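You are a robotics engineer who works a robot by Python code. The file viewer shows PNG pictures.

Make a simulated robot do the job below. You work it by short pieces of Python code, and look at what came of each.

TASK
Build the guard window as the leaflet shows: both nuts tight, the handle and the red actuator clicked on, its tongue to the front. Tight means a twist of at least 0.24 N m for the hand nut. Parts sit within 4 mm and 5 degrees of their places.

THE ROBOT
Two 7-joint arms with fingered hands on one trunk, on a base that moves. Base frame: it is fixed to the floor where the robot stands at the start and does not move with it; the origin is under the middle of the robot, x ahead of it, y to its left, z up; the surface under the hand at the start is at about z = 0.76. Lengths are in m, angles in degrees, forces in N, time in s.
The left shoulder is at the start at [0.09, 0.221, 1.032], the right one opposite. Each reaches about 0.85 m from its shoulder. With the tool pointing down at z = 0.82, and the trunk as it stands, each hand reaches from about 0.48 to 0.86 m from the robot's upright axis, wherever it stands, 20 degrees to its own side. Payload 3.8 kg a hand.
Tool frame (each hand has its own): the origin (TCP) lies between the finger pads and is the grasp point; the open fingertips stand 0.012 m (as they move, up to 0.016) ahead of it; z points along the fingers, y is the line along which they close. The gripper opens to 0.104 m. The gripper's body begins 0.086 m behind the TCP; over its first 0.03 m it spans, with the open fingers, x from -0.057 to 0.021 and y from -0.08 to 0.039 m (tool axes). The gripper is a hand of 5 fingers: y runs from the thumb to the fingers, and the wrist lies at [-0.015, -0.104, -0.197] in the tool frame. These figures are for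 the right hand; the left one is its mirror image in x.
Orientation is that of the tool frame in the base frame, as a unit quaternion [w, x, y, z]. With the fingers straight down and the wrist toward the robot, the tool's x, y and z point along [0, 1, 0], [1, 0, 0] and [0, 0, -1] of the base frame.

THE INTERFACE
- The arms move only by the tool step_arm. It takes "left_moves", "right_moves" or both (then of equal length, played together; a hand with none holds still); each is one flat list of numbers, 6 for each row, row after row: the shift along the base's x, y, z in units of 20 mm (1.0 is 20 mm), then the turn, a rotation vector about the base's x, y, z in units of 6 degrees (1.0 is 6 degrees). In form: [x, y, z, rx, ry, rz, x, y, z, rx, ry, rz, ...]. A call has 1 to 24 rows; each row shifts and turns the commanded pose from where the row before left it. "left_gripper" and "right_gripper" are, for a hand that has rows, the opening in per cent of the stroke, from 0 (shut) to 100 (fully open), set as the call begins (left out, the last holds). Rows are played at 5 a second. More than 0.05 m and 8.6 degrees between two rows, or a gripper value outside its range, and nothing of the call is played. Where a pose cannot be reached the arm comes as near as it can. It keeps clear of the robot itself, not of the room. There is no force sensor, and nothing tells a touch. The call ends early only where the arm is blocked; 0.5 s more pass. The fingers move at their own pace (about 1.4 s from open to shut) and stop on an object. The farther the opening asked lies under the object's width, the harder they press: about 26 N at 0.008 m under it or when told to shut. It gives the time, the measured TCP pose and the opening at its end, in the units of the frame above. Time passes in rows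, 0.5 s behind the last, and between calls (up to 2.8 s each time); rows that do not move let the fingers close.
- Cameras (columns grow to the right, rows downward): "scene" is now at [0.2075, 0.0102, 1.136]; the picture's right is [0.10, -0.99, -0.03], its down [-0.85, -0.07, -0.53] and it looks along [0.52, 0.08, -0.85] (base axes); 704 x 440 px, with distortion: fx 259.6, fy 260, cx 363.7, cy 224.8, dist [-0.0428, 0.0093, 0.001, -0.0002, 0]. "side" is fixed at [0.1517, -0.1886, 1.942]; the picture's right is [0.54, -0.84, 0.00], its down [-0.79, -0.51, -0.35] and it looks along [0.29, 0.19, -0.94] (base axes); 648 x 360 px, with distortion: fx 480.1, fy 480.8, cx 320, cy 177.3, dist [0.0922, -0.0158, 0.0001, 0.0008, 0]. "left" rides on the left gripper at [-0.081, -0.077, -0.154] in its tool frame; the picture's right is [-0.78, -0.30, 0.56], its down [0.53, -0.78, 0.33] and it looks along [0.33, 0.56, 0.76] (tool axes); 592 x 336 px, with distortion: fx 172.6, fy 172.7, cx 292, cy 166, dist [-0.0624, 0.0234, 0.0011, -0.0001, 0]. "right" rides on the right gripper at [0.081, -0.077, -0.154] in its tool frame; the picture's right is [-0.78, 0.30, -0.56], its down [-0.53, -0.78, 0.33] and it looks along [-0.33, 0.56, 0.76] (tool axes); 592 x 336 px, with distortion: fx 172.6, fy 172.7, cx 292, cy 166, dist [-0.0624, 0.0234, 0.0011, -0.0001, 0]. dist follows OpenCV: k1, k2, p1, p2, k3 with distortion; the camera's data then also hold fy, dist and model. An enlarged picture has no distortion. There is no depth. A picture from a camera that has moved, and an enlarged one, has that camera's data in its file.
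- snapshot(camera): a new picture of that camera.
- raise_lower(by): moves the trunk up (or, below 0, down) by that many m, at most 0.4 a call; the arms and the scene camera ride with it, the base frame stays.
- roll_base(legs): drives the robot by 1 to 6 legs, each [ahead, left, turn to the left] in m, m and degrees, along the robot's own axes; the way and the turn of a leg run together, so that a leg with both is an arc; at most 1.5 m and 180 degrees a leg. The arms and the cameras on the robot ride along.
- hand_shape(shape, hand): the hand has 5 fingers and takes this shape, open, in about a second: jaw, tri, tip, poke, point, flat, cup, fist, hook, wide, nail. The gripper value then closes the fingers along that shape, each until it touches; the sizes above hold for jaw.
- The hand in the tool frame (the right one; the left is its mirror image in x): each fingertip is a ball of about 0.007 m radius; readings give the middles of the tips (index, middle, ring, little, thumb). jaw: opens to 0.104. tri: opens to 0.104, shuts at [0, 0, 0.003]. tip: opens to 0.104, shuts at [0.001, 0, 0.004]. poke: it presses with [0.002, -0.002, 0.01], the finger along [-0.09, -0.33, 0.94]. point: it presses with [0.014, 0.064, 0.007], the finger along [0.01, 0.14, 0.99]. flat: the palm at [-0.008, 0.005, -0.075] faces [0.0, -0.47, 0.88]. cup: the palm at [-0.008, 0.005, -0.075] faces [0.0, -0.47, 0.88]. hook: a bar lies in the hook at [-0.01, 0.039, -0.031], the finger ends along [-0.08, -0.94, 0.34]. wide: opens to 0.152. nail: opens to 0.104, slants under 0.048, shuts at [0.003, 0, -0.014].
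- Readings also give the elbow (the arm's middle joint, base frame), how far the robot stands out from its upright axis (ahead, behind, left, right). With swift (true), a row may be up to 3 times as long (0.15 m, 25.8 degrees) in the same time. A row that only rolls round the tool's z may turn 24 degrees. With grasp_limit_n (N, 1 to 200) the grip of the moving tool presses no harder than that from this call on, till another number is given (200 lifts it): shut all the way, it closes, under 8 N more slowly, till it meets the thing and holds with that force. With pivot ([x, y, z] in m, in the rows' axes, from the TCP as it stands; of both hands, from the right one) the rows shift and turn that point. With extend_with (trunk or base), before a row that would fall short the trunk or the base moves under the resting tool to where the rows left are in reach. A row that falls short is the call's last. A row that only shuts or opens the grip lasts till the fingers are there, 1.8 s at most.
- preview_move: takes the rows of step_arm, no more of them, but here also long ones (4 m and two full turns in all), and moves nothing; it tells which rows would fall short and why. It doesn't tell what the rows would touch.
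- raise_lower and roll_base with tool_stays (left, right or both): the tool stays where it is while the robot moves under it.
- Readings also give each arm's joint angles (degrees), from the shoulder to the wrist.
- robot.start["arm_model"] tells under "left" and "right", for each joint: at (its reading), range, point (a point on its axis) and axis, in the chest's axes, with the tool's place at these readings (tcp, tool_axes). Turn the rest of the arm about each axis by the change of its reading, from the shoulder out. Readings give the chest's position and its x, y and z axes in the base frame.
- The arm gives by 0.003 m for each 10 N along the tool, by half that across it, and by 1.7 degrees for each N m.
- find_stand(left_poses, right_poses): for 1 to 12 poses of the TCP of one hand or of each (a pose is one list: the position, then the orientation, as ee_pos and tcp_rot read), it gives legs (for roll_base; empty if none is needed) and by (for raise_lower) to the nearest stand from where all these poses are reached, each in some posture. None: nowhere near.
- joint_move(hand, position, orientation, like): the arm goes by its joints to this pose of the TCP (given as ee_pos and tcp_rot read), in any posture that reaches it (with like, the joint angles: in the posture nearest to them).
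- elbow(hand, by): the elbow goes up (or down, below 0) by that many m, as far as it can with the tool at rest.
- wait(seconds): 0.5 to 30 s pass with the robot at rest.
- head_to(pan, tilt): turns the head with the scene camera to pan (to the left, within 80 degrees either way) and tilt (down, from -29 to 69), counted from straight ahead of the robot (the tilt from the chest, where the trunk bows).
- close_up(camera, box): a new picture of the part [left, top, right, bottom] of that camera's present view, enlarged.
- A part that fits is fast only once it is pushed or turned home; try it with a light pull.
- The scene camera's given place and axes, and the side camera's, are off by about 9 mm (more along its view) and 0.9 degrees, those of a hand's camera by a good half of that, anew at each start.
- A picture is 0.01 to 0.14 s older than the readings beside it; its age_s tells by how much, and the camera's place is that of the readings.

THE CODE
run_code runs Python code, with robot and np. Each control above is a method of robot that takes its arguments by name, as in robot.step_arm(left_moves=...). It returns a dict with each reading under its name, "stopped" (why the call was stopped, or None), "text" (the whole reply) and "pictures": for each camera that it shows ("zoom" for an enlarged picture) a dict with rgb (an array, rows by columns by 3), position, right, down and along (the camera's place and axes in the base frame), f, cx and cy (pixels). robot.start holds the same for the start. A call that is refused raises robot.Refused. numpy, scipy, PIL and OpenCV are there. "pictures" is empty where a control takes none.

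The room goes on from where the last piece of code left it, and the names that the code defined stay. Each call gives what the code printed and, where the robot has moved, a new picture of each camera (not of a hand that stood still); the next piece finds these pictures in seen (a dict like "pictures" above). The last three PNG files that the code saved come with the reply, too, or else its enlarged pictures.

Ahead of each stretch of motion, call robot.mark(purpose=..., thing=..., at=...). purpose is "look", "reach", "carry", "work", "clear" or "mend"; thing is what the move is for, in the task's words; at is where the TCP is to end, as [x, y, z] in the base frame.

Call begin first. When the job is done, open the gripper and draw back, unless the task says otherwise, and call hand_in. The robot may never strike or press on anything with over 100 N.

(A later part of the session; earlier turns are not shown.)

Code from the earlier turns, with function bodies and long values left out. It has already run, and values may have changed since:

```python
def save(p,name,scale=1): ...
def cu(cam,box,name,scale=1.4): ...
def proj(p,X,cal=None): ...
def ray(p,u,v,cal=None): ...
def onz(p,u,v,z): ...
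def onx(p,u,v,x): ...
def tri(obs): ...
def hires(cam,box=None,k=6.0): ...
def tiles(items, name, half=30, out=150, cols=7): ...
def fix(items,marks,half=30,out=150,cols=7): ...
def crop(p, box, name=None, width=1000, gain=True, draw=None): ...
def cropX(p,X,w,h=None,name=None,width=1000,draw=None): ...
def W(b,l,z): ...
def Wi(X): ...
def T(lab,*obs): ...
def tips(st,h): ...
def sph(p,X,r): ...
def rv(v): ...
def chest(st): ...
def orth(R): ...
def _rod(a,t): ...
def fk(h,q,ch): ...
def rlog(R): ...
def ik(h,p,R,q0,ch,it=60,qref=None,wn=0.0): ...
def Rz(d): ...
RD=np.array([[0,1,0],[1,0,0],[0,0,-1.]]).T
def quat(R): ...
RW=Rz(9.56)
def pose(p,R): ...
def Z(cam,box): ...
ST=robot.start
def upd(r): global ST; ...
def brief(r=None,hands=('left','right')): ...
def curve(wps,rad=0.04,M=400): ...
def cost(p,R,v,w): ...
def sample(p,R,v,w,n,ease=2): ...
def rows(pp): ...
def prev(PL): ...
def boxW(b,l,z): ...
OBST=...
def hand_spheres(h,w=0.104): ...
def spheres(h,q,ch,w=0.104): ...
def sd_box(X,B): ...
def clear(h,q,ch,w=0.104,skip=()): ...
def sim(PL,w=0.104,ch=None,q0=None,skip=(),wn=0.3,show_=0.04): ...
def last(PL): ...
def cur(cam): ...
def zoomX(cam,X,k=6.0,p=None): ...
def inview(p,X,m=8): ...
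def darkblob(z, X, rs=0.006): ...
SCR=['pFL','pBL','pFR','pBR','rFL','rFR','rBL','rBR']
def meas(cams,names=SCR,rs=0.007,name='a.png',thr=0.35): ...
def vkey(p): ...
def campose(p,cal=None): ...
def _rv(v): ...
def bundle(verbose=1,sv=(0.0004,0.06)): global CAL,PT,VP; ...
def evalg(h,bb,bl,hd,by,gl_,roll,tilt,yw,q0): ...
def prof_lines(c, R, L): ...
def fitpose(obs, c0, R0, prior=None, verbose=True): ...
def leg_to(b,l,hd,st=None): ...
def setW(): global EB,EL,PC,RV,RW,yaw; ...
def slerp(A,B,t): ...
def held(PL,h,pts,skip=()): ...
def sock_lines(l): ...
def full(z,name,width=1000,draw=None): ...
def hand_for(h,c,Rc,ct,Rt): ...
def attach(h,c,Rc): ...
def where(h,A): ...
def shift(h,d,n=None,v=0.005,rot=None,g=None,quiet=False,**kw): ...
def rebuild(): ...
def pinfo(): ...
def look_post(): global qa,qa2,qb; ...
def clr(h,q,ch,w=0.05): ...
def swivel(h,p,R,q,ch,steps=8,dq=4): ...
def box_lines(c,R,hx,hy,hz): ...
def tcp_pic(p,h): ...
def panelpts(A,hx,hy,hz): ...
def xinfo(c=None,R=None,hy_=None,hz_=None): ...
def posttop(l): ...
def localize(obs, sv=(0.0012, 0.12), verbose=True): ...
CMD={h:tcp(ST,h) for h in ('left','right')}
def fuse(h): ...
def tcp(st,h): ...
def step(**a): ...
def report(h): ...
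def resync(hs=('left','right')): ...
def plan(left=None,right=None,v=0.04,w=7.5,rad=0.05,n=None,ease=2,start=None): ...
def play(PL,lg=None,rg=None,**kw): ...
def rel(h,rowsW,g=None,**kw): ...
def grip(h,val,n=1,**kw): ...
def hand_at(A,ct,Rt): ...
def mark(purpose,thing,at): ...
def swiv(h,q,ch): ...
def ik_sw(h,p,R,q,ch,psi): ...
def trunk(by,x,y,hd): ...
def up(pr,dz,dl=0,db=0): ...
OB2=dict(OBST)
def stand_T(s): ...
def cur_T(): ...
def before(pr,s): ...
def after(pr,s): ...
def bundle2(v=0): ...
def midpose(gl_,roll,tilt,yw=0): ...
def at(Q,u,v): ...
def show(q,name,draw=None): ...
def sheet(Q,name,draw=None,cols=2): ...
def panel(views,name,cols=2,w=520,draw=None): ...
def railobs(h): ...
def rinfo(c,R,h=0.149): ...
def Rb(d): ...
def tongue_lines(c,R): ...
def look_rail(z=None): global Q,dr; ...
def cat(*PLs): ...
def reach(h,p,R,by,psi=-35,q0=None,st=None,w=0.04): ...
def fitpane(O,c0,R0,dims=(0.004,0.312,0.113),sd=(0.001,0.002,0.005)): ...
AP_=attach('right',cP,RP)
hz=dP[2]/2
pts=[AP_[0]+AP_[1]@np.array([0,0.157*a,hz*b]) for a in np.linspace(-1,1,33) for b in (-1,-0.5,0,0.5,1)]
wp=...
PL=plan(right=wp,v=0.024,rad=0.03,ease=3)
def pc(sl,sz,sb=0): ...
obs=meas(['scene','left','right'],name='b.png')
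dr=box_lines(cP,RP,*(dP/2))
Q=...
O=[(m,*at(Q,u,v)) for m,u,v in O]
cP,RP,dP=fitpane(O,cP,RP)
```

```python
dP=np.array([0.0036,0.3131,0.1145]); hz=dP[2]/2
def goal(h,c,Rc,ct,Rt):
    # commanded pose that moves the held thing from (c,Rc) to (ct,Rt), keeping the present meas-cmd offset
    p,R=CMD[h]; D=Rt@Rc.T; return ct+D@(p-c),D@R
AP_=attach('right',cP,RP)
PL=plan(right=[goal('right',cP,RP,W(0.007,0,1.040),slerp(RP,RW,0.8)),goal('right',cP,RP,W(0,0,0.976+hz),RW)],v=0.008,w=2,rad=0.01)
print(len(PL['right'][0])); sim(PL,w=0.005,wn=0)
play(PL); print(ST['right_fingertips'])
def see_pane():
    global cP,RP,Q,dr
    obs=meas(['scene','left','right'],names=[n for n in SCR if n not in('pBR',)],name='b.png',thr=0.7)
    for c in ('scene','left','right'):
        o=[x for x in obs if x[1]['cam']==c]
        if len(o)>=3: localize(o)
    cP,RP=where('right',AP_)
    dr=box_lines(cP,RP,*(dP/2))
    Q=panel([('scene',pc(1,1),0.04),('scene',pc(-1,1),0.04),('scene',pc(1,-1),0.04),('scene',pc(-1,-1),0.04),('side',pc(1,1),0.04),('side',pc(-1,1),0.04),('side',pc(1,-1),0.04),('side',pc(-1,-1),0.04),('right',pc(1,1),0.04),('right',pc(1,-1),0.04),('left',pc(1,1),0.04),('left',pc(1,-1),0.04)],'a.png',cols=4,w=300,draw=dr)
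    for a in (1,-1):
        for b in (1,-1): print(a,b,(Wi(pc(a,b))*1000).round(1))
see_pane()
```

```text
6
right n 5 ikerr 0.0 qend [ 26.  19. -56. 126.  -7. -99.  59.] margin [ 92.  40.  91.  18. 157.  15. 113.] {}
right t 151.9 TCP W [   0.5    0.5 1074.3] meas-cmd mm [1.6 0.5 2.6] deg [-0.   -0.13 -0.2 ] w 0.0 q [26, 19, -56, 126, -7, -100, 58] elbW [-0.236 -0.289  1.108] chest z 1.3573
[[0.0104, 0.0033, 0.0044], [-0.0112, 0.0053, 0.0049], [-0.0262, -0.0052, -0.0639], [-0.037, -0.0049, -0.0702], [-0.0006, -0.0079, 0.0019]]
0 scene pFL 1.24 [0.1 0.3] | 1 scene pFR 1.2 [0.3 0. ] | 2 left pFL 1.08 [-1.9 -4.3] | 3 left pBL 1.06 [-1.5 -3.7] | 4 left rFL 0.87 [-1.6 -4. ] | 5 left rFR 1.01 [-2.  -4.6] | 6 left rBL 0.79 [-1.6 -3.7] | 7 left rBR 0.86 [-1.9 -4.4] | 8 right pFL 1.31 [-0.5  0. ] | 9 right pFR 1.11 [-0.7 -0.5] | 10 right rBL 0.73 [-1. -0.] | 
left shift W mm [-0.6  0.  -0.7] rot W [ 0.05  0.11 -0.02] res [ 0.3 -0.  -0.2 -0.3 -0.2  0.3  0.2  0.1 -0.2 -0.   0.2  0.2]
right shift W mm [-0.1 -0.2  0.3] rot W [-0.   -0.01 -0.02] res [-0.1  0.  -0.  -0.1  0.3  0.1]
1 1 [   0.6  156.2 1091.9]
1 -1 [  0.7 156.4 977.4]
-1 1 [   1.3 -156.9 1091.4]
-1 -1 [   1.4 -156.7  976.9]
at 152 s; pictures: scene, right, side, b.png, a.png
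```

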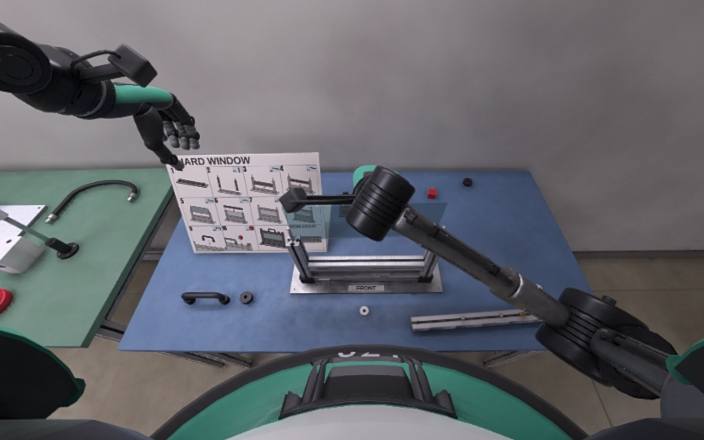

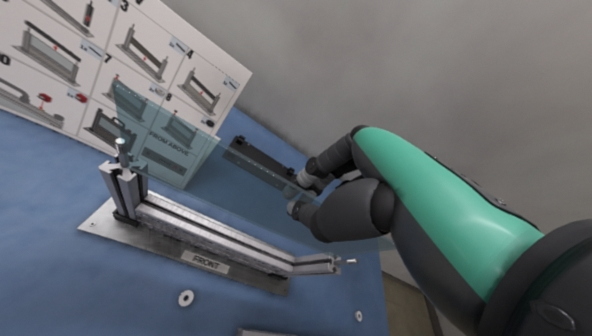

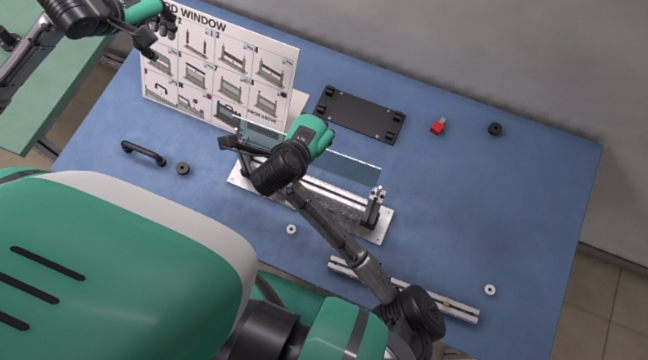

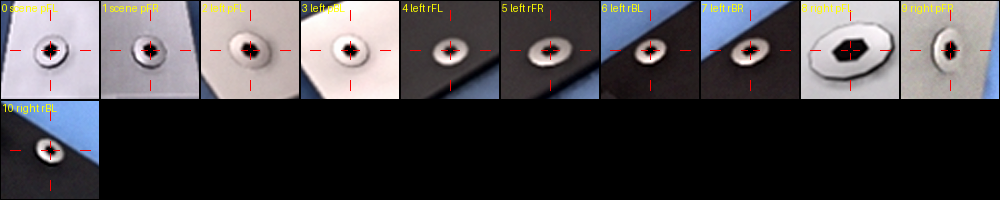

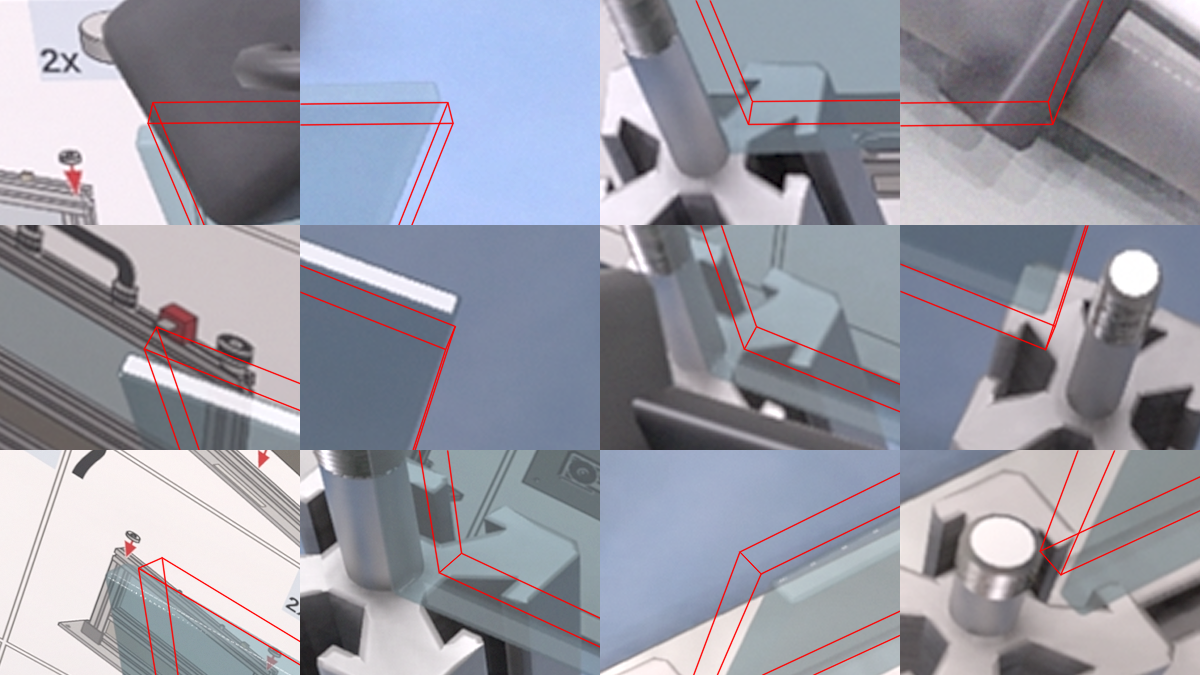

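```python
O=[((-1,1,1),136,146),((1,-1,1),436,82),((-1,-1,1),440,101),((1,1,1),131,354),((-1,1,1),119,376),((1,-1,1),460,294),((-1,-1,1),453,315),((-1,1,-1),728,374),((-1,-1,-1),1041,313),((-1,1,-1),399,606),((1,1,1),773,586),((-1,1,1),790,604),((-1,1,-1),1081,613),((1,1,-1),1060,590)]
O=[(m,*at(Q,u,v)) for m,u,v in O]
cP,RP,_=fitpane(O,cP,RP,dims=dP,sd=(0.0002,0.0003,0.0005))
for a in (1,-1):
    for b in (1,-1): print(a,b,(Wi(pc(a,b))*1000).round(1))
AP_=attach('right',cP,RP)
dr=box_lines(cP,RP,*(dP/2))+posttop(0.165)+posttop(-0.165)
Q=panel([('scene',pc(1,-1),0.05),('side',pc(-1,-1),0.05),('right',pc(1,-1),0.05),('left',pc(1,-1),0.05)],'a.png',draw=dr)
```

```text
centre W [   0.8    0.7 1034.2] rot W [ 0.39 -0.14  1.98] dims [  3.5 312.9 115.1] res [0.5 0.6 0.3 0.4 0.5 0.2 0.4 1.2 1.  1.3 0.5 0.3 0.3 0.3]
1 1 [  -4.7  156.7 1092.5]
1 -1 [ -4.5 157.5 978. ]
-1 1 [   6.1 -156.2 1090.4]
-1 -1 [   6.3 -155.4  975.9]
at 152 s; pictures: a.png
```

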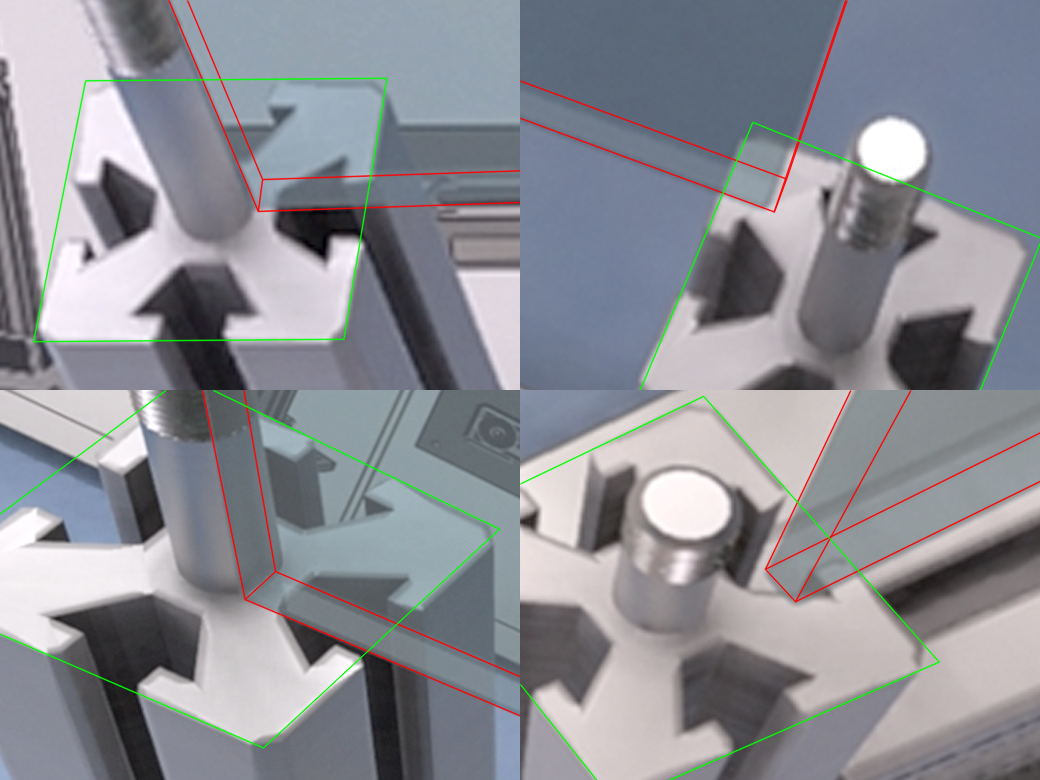

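```python
PL=plan(right=[goal('right',cP,RP,W(0,0,0.9725+hz),RW)],v=0.004,w=1.0,ease=1)
print(len(PL['right'][0]))
play(PL); print(ST['right_fingertips'])
see_pane()
```

```text
5
right t 152.9 TCP W [  -0.9   -0.4 1069. ] meas-cmd mm [ 0.9 -0.   1.6] deg [-0.1  -0.24  0.06] w 0.0 q [26, 18, -57, 125, -8, -100, 60] elbW [-0.241 -0.288  1.107] chest z 1.3573
[[0.0094, 0.0028, 0.0038], [-0.0087, 0.004, 0.004], [-0.0262, -0.0052, -0.0639], [-0.037, -0.0049, -0.0702], [-0.0002, -0.008, 0.0024]]
0 scene pFL 1.21 [-0.   0.2] | 1 scene pFR 1.19 [ 0.1 -0.1] | 2 left pFL 1.09 [-2.3 -4.4] | 3 left pBL 1.08 [-1.8 -3.8] | 4 left rFL 0.89 [-1.8 -3.9] | 5 left rFR 0.99 [-2.3 -4.5] | 6 left rBL 0.82 [-1.8 -3.7] | 7 left rBR 0.85 [-2.1 -4.4] | 8 right pFL 1.33 [-0.5 -5. ] | 9 right pFR 1.06 [-1.8 -4.7] | 10 right rBL 0.73 [-1.3 -2.6] | 
left shift W mm [-0.7 -0.1 -0.7] rot W [ 0.04  0.12 -0.02] res [ 0.3 -0.1 -0.2 -0.3 -0.2  0.2  0.2  0.1 -0.2 -0.   0.2  0.2]
right shift W mm [-0.9 -0.6  0.3] rot W [-0.05  0.04 -0.05] res [ 0.   0.   0.   0.2 -0.  -0.1]
1 1 [  -1.5  156.  1086. ]
1 -1 [ -1.3 155.8 971.5]
-1 1 [  -0.1 -157.1 1086.7]
-1 -1 [   0.1 -157.3  972.2]
at 153 s; pictures: scene, right, side, b.png, a.png
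```

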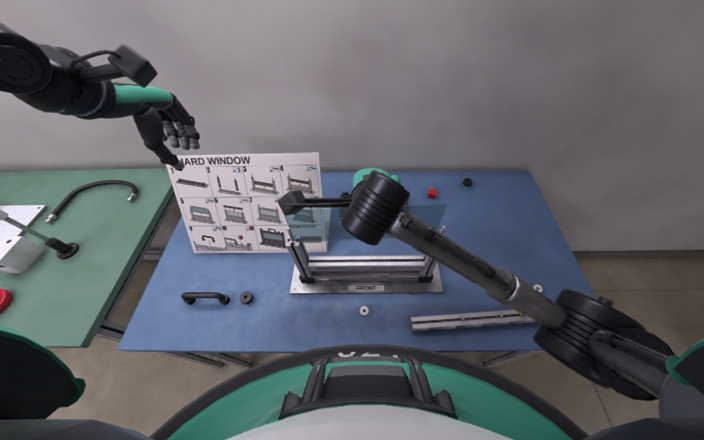

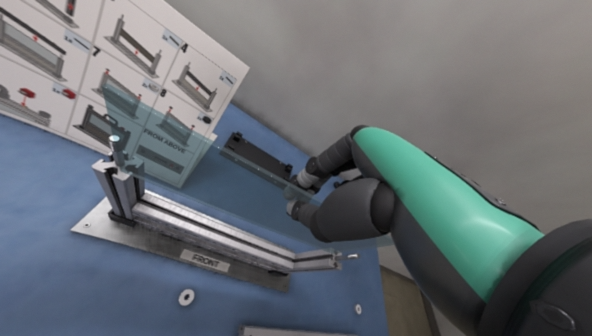

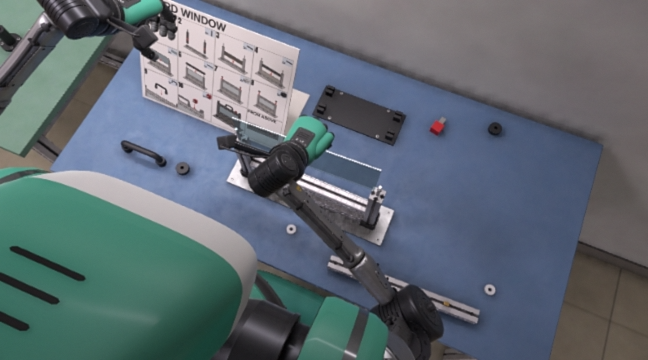

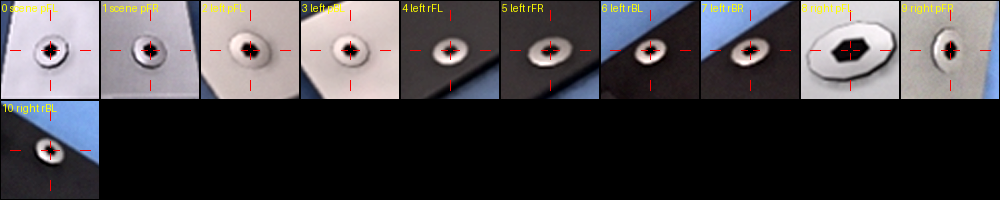

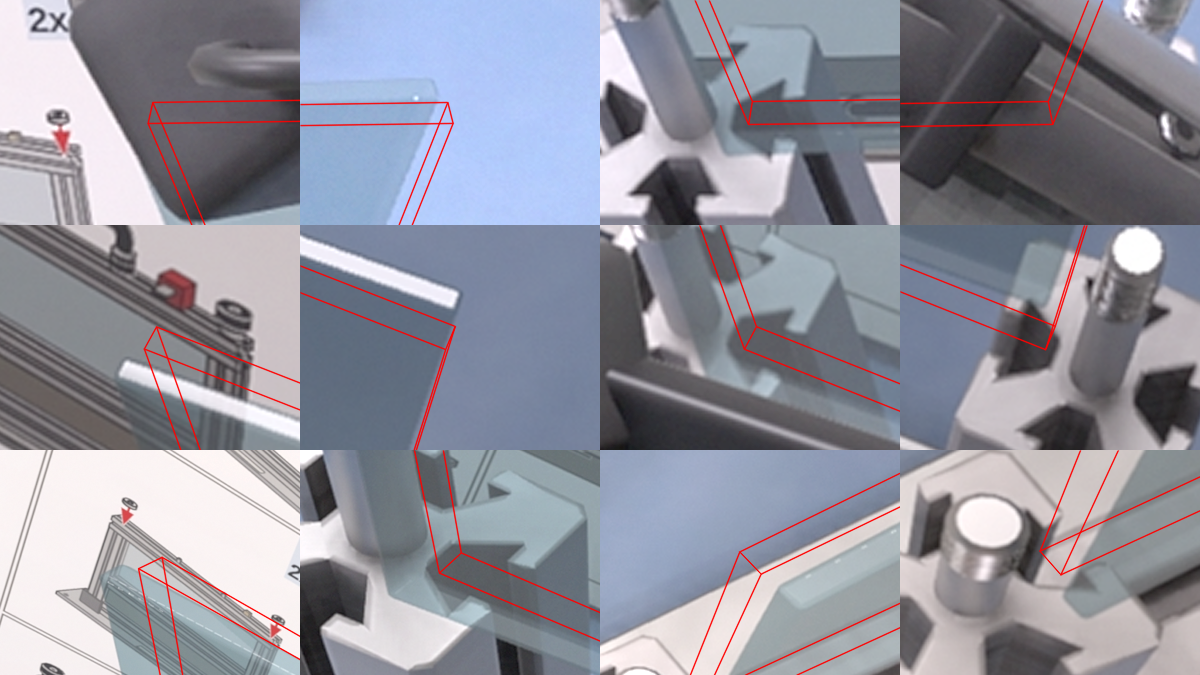

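```python
Q=panel([('scene',pc(1,1),0.04),('scene',pc(-1,1),0.04),('scene',pc(1,-1),0.04),('scene',pc(-1,-1),0.04),('side',pc(1,1),0.04),('side',pc(-1,1),0.04),('side',pc(1,-1),0.04),('side',pc(-1,-1),0.04),('right',pc(1,1),0.04),('right',pc(1,-1),0.04),('left',pc(1,1),0.04),('left',pc(1,-1),0.04)],'a.png',cols=4,w=300)
p=tcp(ST,'right')[0]
Q2=panel([('right',p,0.07),('left',p,0.1),('right',pc(-1,-1),0.08),('scene',p,0.15)],'b.png')
print(robot.snapshot(camera='side')['text'][:300])
```

```text
taken
at 153 s; pictures: a.png, b.png
```

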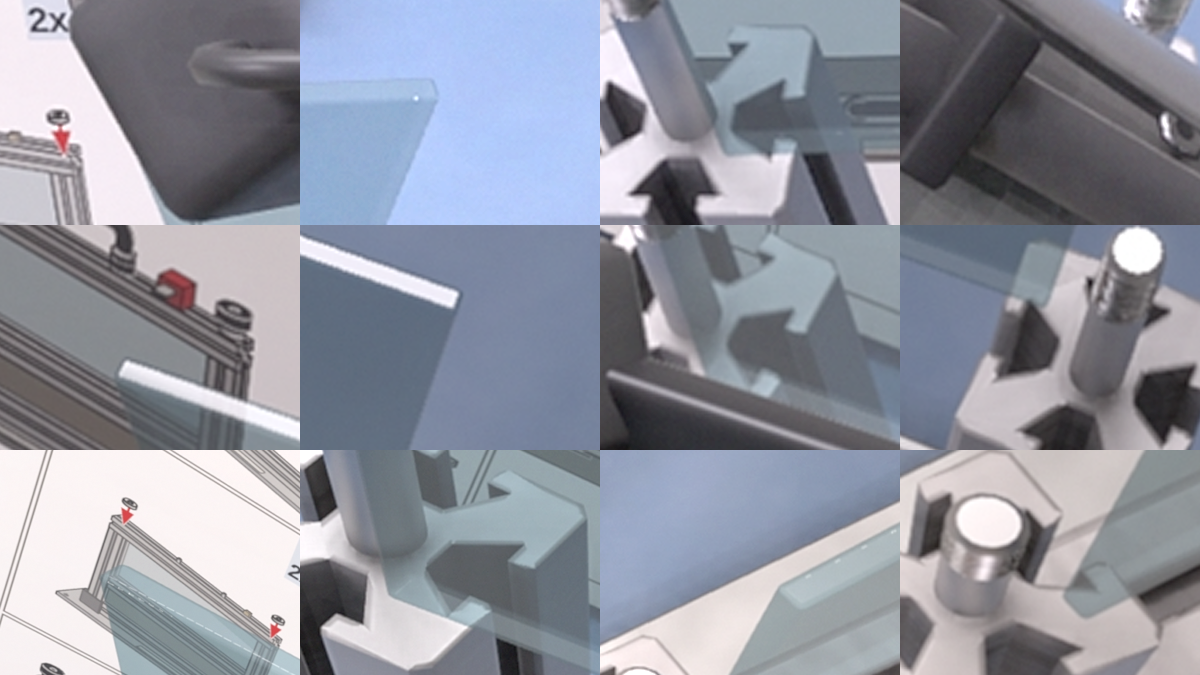

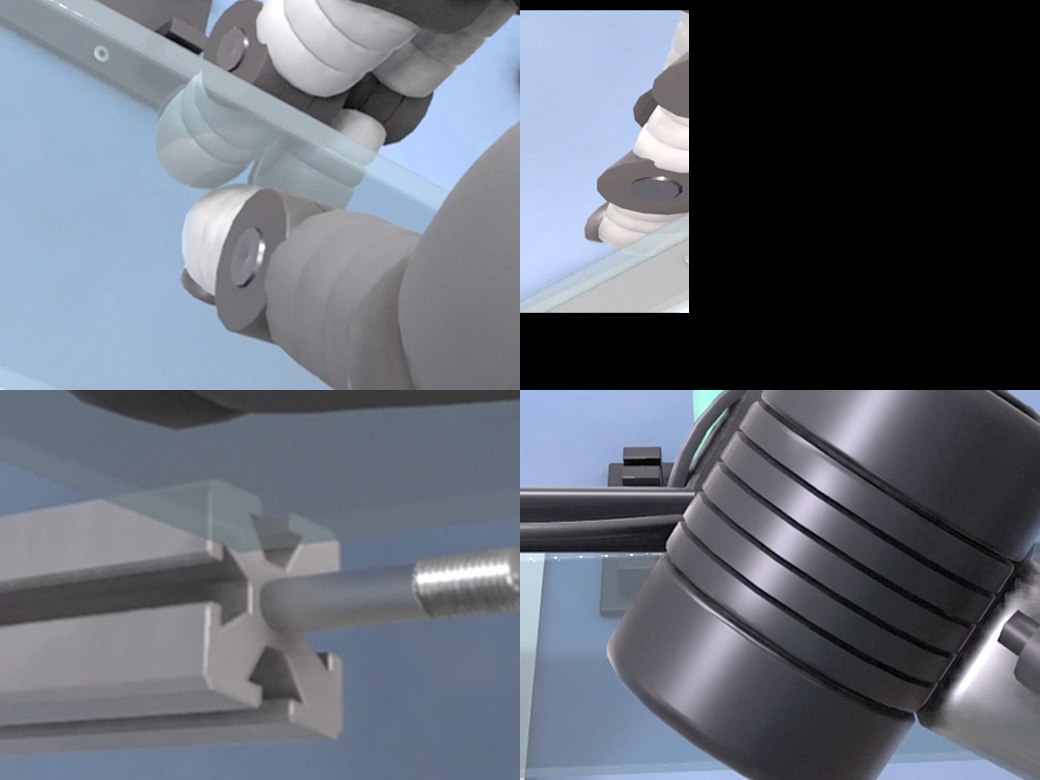

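```python
O=[((1,-1,1),433,79),((-1,-1,1),437,99),((1,1,1),127,361),((-1,1,1),117,381),((1,-1,1),461,291),((-1,-1,1),454,311),((-1,1,-1),727,153),((-1,1,-1),718,381),((-1,-1,-1),1045,308),((-1,1,-1),388,598),((1,1,1),778,589),((-1,1,1),796,611),((-1,1,-1),1084,617),((1,1,-1),1064,594)]
O=[(m,*at(Q,u,v)) for m,u,v in O]
cP,RP,_=fitpane(O,cP,RP,dims=dP,sd=(0.0002,0.0003,0.0005))
for a in (1,-1):
    for b in (1,-1): print(a,b,(Wi(pc(a,b))*1000).round(1))
AP_=attach('right',cP,RP); print('in hand',np.degrees(rlog(AP_[1]@RD)).round(2),AP_[0].round(4))
r=upd(robot.wait(seconds=2.0)); report('right'); print(ST['right_fingertips'])
see_pane()
```

```text
centre W [  -0.9    0.4 1029.2] rot W [ 0.39 -0.31  2.43] dims [  3.5 313.  114.6] res [0.4 0.3 0.4 0.2 0.2 0.5 0.5 0.8 0.4 0.1 0.3 0.3 0.1 0.1]
1 1 [  -7.8  156.5 1087.4]
1 -1 [ -7.2 157.2 973. ]
-1 1 [   5.5 -156.4 1085.4]
-1 -1 [   6.1 -155.6  970.9]
in hand [ 8.76  0.3  -5.18] [ 0.0014 -0.0061  0.0395]
right t 154.9 TCP W [  -0.8   -0.5 1069.1] meas-cmd mm [ 1.  -0.1  1.8] deg [-0.1  -0.23  0.07] w 0.0 q [26, 18, -57, 125, -8, -100, 60] elbW [-0.241 -0.288  1.107] chest z 1.3573
[[0.0087, 0.0039, 0.0037], [-0.0082, 0.0051, 0.004], [-0.0262, -0.0052, -0.0639], [-0.037, -0.0049, -0.0702], [-0.0002, -0.008, 0.0024]]
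0 scene pFL 1.24 [0.1 0.3] | 1 scene pFR 1.2 [ 0.3 -0. ] | 2 left pFL 1.09 [-2.2 -4.3] | 3 left pBL 1.08 [-1.7 -3.8] | 4 left rFL 0.87 [-1.8 -3.9] | 5 left rFR 1.0 [-2.3 -4.5] | 6 left rBL 0.8 [-1.8 -3.6] | 7 left rBR 0.86 [-2.1 -4.4] | 8 right pFL 1.33 [-0.1 -5. ] | 9 right pFR 1.1 [-1.4 -4.7] | 10 right rBL 0.71 [-1.  -2.6] | 
left shift W mm [-0.6 -0.  -0.7] rot W [ 0.04  0.12 -0.02] res [ 0.3 -0.  -0.2 -0.3 -0.3  0.2  0.2  0.1 -0.2 -0.   0.1  0.2]
right shift W mm [-0.9 -0.5  0.1] rot W [-0.04  0.04 -0.05] res [ 0.1  0.  -0.   0.2 -0.  -0.2]
1 1 [  -7.9  156.4 1087.5]
1 -1 [ -7.3 157.2 973. ]
-1 1 [   5.6 -156.4 1085.4]
-1 -1 [   6.2 -155.6  970.9]
at 155 s; pictures: scene, side, b.png, a.png
```

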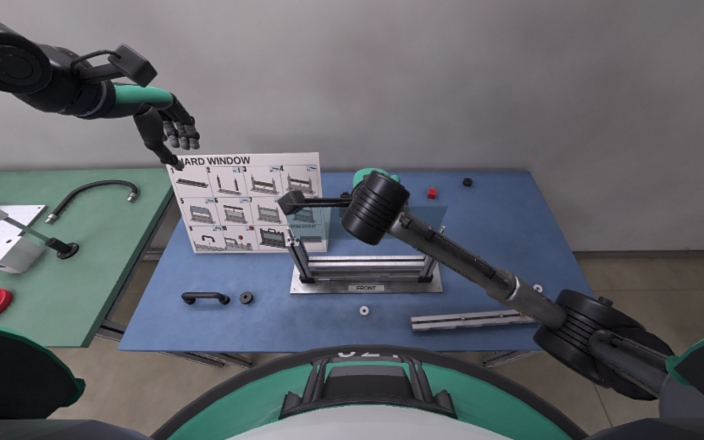

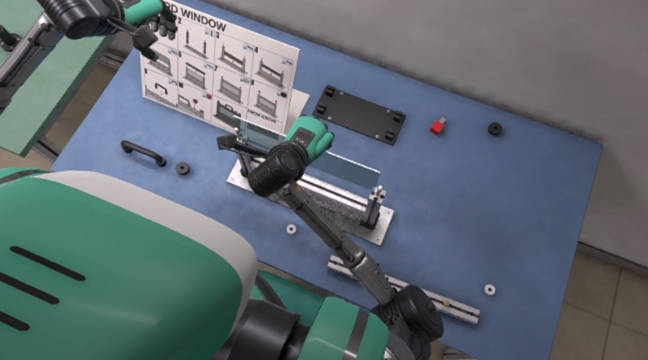

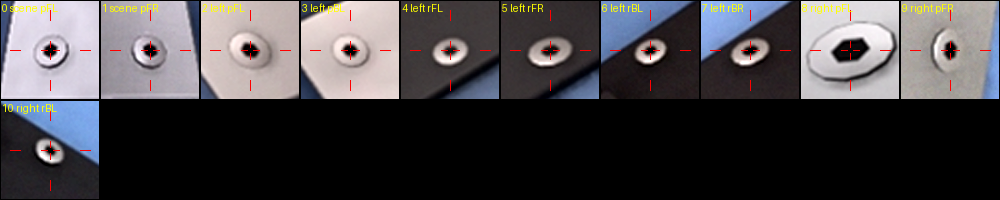

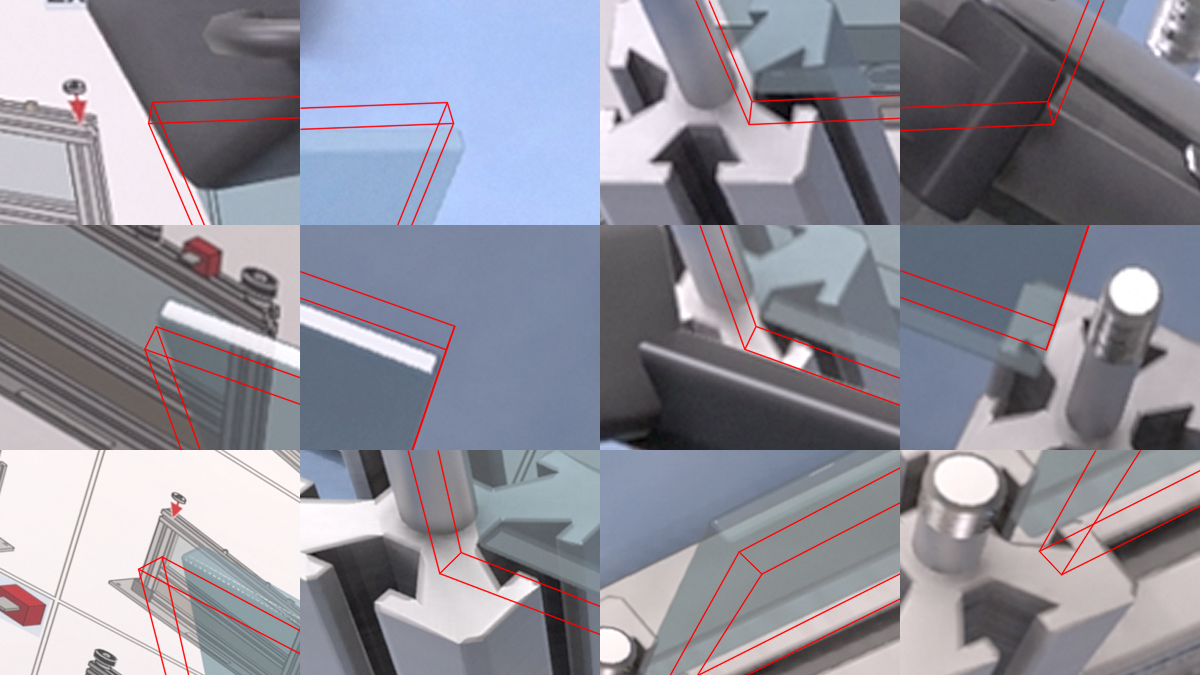

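```python
O=[((1,-1,1),461,127),((-1,-1,1),465,149),((1,1,1),168,300),((-1,1,1),157,320),((1,-1,1),439,354),((-1,-1,1),433,377),((-1,1,-1),752,94),((-1,1,-1),759,321),((-1,-1,-1),1036,378),((-1,1,-1),481,546),((1,1,1),708,521),((-1,1,1),726,541),((-1,1,-1),1033,543),((1,1,-1),1013,522)]
O=[(m,*at(Q,u,v)) for m,u,v in O]
cP,RP,_=fitpane(O,cP,RP,dims=dP,sd=(0.0002,0.0003,0.0005))
for a in (1,-1):
    for b in (1,-1): print(a,b,(Wi(pc(a,b))*1000).round(1))
AP_=attach('right',cP,RP); print('in hand',np.degrees(rlog(AP_[1]@RD)).round(2),AP_[0].round(4))
r=upd(robot.wait(seconds=1.0)); report('right'); print(ST['right_fingertips'])
see_pane()
```

```text
centre W [  -1.     0.3 1029.7] rot W [ 0.15 -0.33  0.65] dims [  3.5 313.2 114.5] res [0.5 0.5 0.5 0.3 0.4 0.2 0.4 0.4 0.3 1.  0.4 0.6 0.2 0.4]
1 1 [  -3.1  156.7 1087.4]
1 -1 [ -2.4 157.  972.9]
-1 1 [   0.5 -156.4 1086.6]
-1 -1 [   1.1 -156.1  972.1]
in hand [ 8.73 -0.09 -3.39] [ 0.0013 -0.0062  0.0389]
right t 155.9 TCP W [  -0.9   -0.6 1069.1] meas-cmd mm [ 1.  -0.2  1.8] deg [-0.1  -0.23  0.07] w 0.0 q [26, 18, -57, 125, -8, -100, 60] elbW [-0.241 -0.288  1.107] chest z 1.3573
[[0.0087, 0.0039, 0.0037], [-0.0082, 0.0051, 0.004], [-0.0262, -0.0052, -0.0639], [-0.037, -0.0049, -0.0702], [-0.0002, -0.008, 0.0024]]
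0 scene pFL 1.24 [0.1 0.3] | 1 scene pFR 1.19 [ 0.3 -0. ] | 2 left pFL 1.12 [-0.3  0.1] | 3 left pBL 1.08 [0.1 0.1] | 4 left rFL 0.91 [-0.1 -0.2] | 5 left rFR 0.96 [-0.2 -0.2] | 6 left rBL 0.84 [ 0.1 -0.1] | 7 left rBR 0.81 [-0.2 -0.1] | 8 right pFL 1.32 [-0.2 -0.1] | 9 right pFR 1.09 [-0.  0.] | 10 right rBL 0.73 [0.  0.1] | 
left shift W mm [-0.7 -0.1 -0.8] rot W [ 0.04  0.12 -0.03] res [ 0.4 -0.1 -0.3 -0.2 -0.1  0.3  0.1  0.2 -0.3  0.1  0.2  0.1]
right shift W mm [-0.9 -0.5  0.1] rot W [-0.04  0.04 -0.04] res [ 0.   0.1 -0.   0.2  0.  -0.1]
1 1 [  -3.1  156.7 1087.4]
1 -1 [ -2.4 157.  972.9]
-1 1 [   0.5 -156.4 1086.6]
-1 -1 [   1.1 -156.1  972.1]
at 156 s; pictures: scene, side, b.png, a.png
```

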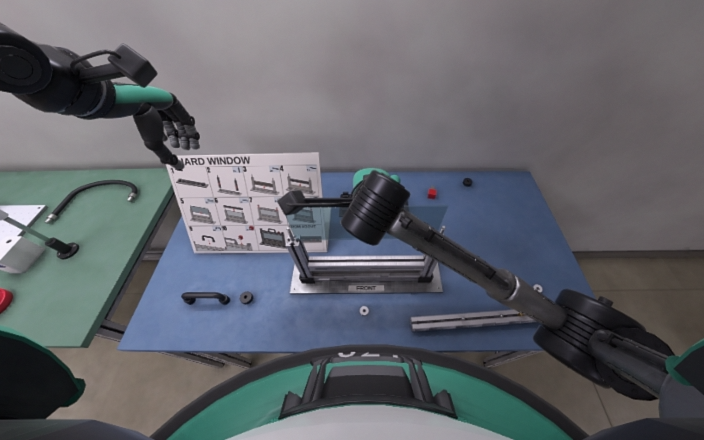

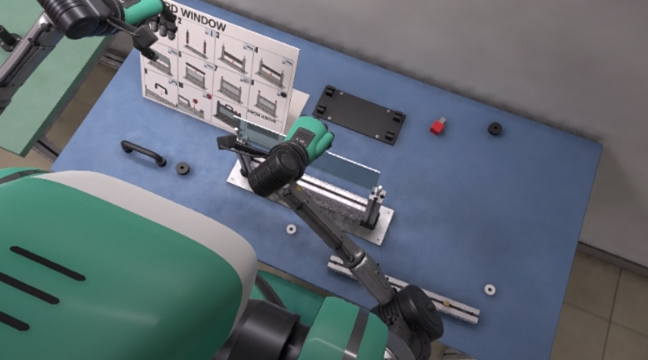

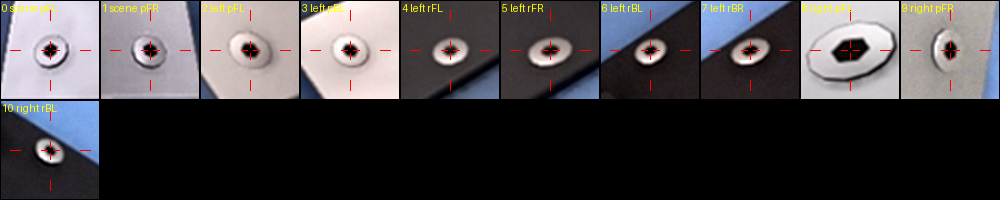

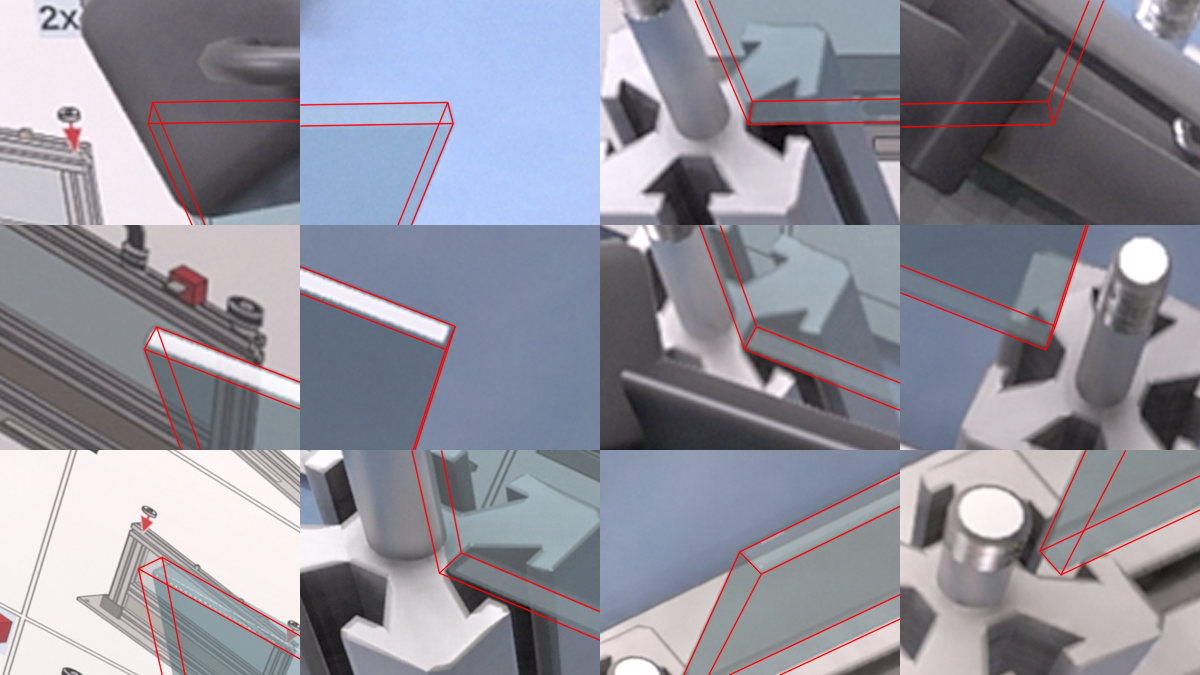

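```python
rel('right',[[0.7,-0.3,0,-0.1,0.0,-0.5]]+[[0,0,0]]*4+[[0,0,-1],[0,0,-1.5],[0,0,-2],[0,0,-2.5],[0,0,-2.5]])
print(ST['right_fingertips'])
AP_=(AP_[0],AP_[1])
see_pane()
```

```text
right t 158.2 TCP W [  -0.7    0.4 1060.6] meas-cmd mm [0.5 1.2 2.8] deg [-0.07 -0.17  0.04] w 0.0 q [25, 18, -58, 124, -9, -99, 60] elbW [-0.246 -0.292  1.105] chest z 1.3573
[[0.0087, 0.0039, 0.0037], [-0.0084, 0.0053, 0.0039], [-0.0262, -0.0052, -0.0639], [-0.037, -0.0049, -0.0702], [-0.0002, -0.008, 0.0024]]
0 scene pFL 1.22 [0.2 0.3] | 1 scene pFR 1.19 [ 0.3 -0.1] | 2 left pFL 1.09 [-2.3 -4.4] | 3 left pBL 1.1 [-1.8 -3.8] | 4 left rFL 0.86 [-1.8 -4. ] | 5 left rFR 1.0 [-2.2 -4.5] | 6 left rBL 0.8 [-1.8 -3.7] | 7 left rBR 0.85 [-2.1 -4.4] | 8 right pFL 1.31 [-8.2 -3.9] | 9 right pFR 1.08 [-1.8 -3.4] | 10 right rBL 0.76 [-2.3 -4.2] | 
left shift W mm [-0.7 -0.1 -0.7] rot W [ 0.04  0.12 -0.02] res [ 0.3 -0.  -0.2 -0.3 -0.2  0.2  0.2  0.1 -0.2  0.   0.2  0.2]
right shift W mm [-0.1 -1.1 -1. ] rot W [-0.07  0.05 -0.09] res [ 0.2 -0.1 -0.1  0.2 -0.2  0.1]
1 1 [  -1.1  156.8 1077.7]
1 -1 [ -0.5 156.9 963.2]
-1 1 [  -0.4 -156.3 1077.6]
-1 -1 [   0.1 -156.2  963.1]
at 158 s; pictures: scene, right, side, b.png, a.png
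```

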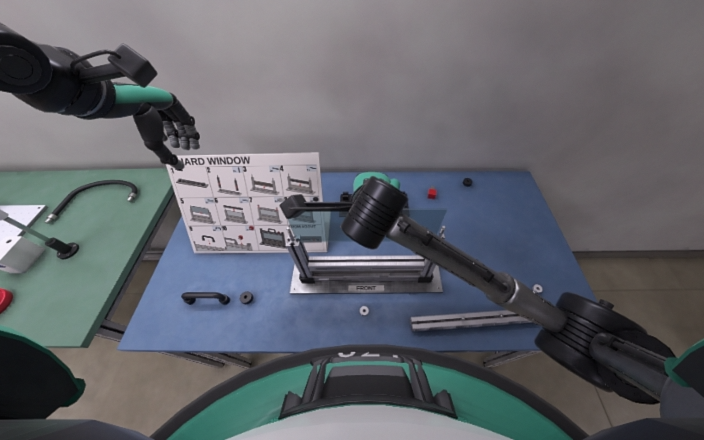

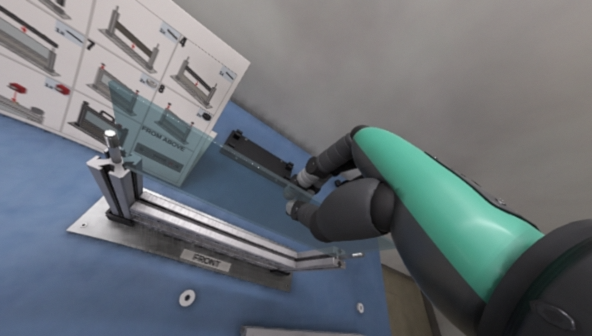

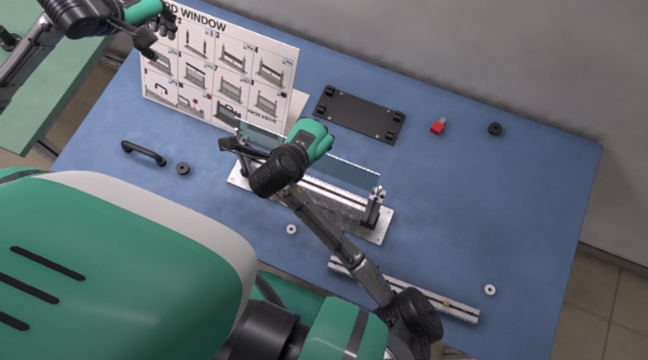

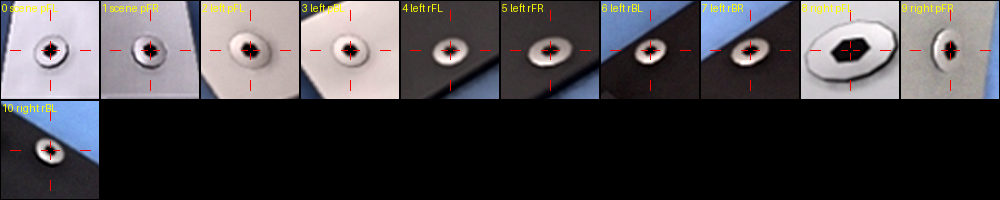

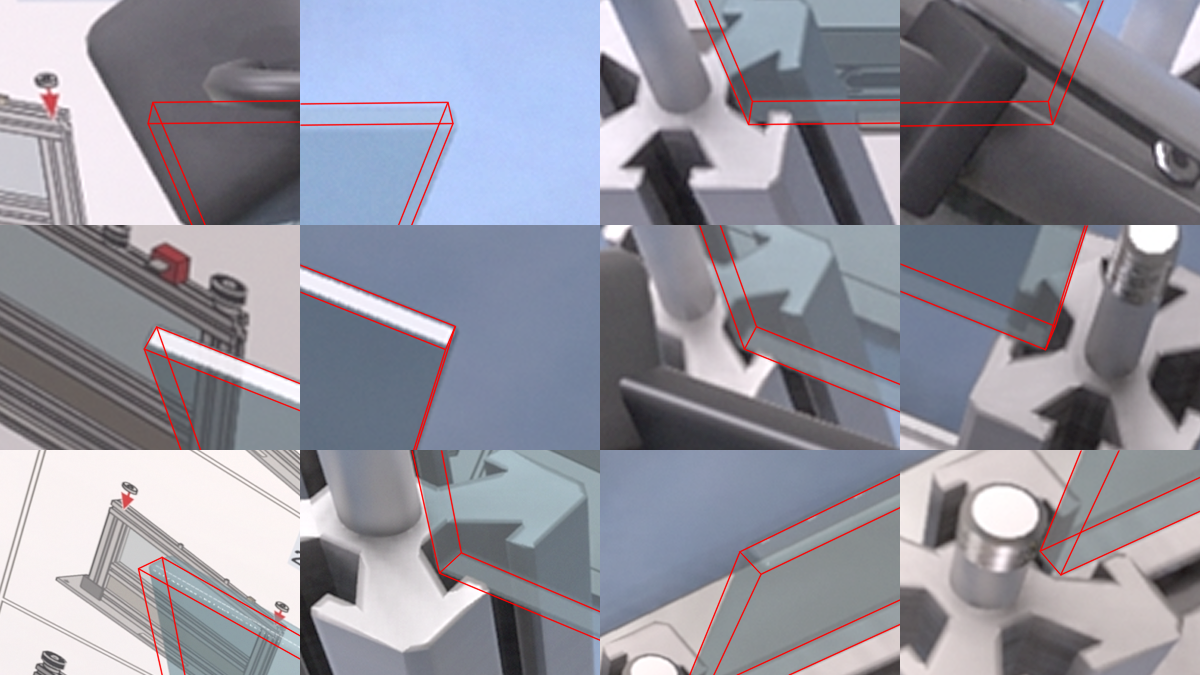

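```python
s0=CMD['right']
PL=plan(right=[up(s0,-0.091,db=0.0005)],v=0.018)
P2=plan(right=[up(s0,-0.1055,db=0.0005)],v=0.005,start=last(PL),ease=1)
PL=cat(PL,P2); sim(PL,w=0.005,wn=0)
play(PL); print(ST['right_fingertips'])
see_pane()
```

```text
right n 12 ikerr 0.0 qend [ 19.  22. -63. 112. -16. -83.  69.] margin [ 85.  42.  84.  20. 148.  16. 103.] {}
right t 161.1 TCP W [ -0.5  -0.5 955.5] meas-cmd mm [0.1 0.3 3.1] deg [ 0.02 -0.22  0.03] w 0.0 q [19, 22, -63, 113, -15, -84, 69] elbW [-0.272 -0.304  1.095] chest z 1.3566
[[0.0087, 0.0039, 0.0037], [-0.0084, 0.0053, 0.0039], [-0.0262, -0.0052, -0.0639], [-0.037, -0.0049, -0.0702], [-0.0002, -0.008, 0.0024]]
0 scene pFL 1.25 [ 0.1 -0. ] | 1 scene rFL 0.93 [0.3 0.1] | 2 scene rFR 0.93 [ 0.2 -0. ] | 3 scene rBL 0.79 [0.2 0.1] | 4 scene rBR 0.86 [ 0.2 -0.2] | 5 left pFL 1.08 [-2.  -4.2] | 6 left pBL 1.07 [-1.5 -3.7] | 7 left rFL 0.89 [-1.6 -3.9] | 8 left rFR 0.98 [-1.9 -4.5] | 9 left rBL 0.8 [-1.5 -3.6] | 10 left rBR 0.85 [-2.  -4.4] | 11 right pFL 1.3 [-2.6 -2.6] | 12 right pFR 1.1 [-1.1 -1.8] | 13 right rFL 1.01 [ 0.1 -1.9] | 14 right rFR 0.85 [-0.4 -1.6] | 15 right rBL 0.79 [ 0.1 -2.1] | 
scene shift W mm [ 0.  -0.  -0.1] rot W [ 0.01 -0.    0.  ] res [ 0.1  0.1 -0.1 -0.1 -0.  -0.   0.  -0.3 -0.   0.3]
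left shift W mm [-0.6 -0.  -0.7] rot W [ 0.04  0.11 -0.02] res [ 0.3 -0.1 -0.2 -0.2 -0.2  0.2  0.1  0.1 -0.3  0.   0.3  0.2]
right shift W mm [ 0.1 -0.  -0.3] rot W [-0.07  0.08 -0.02] res [ 0.2 -0.2  0.3  0.3 -0.6 -0.1  0.3  0.1 -0.4 -0. ]
1 1 [ -1.3 156.9 973. ]
1 -1 [ -0.6 157.1 858.5]
-1 1 [  -0.5 -156.2  972.4]
-1 -1 [   0.3 -156.   857.9]
at 161 s; pictures: scene, right, side, b.png, a.png
```

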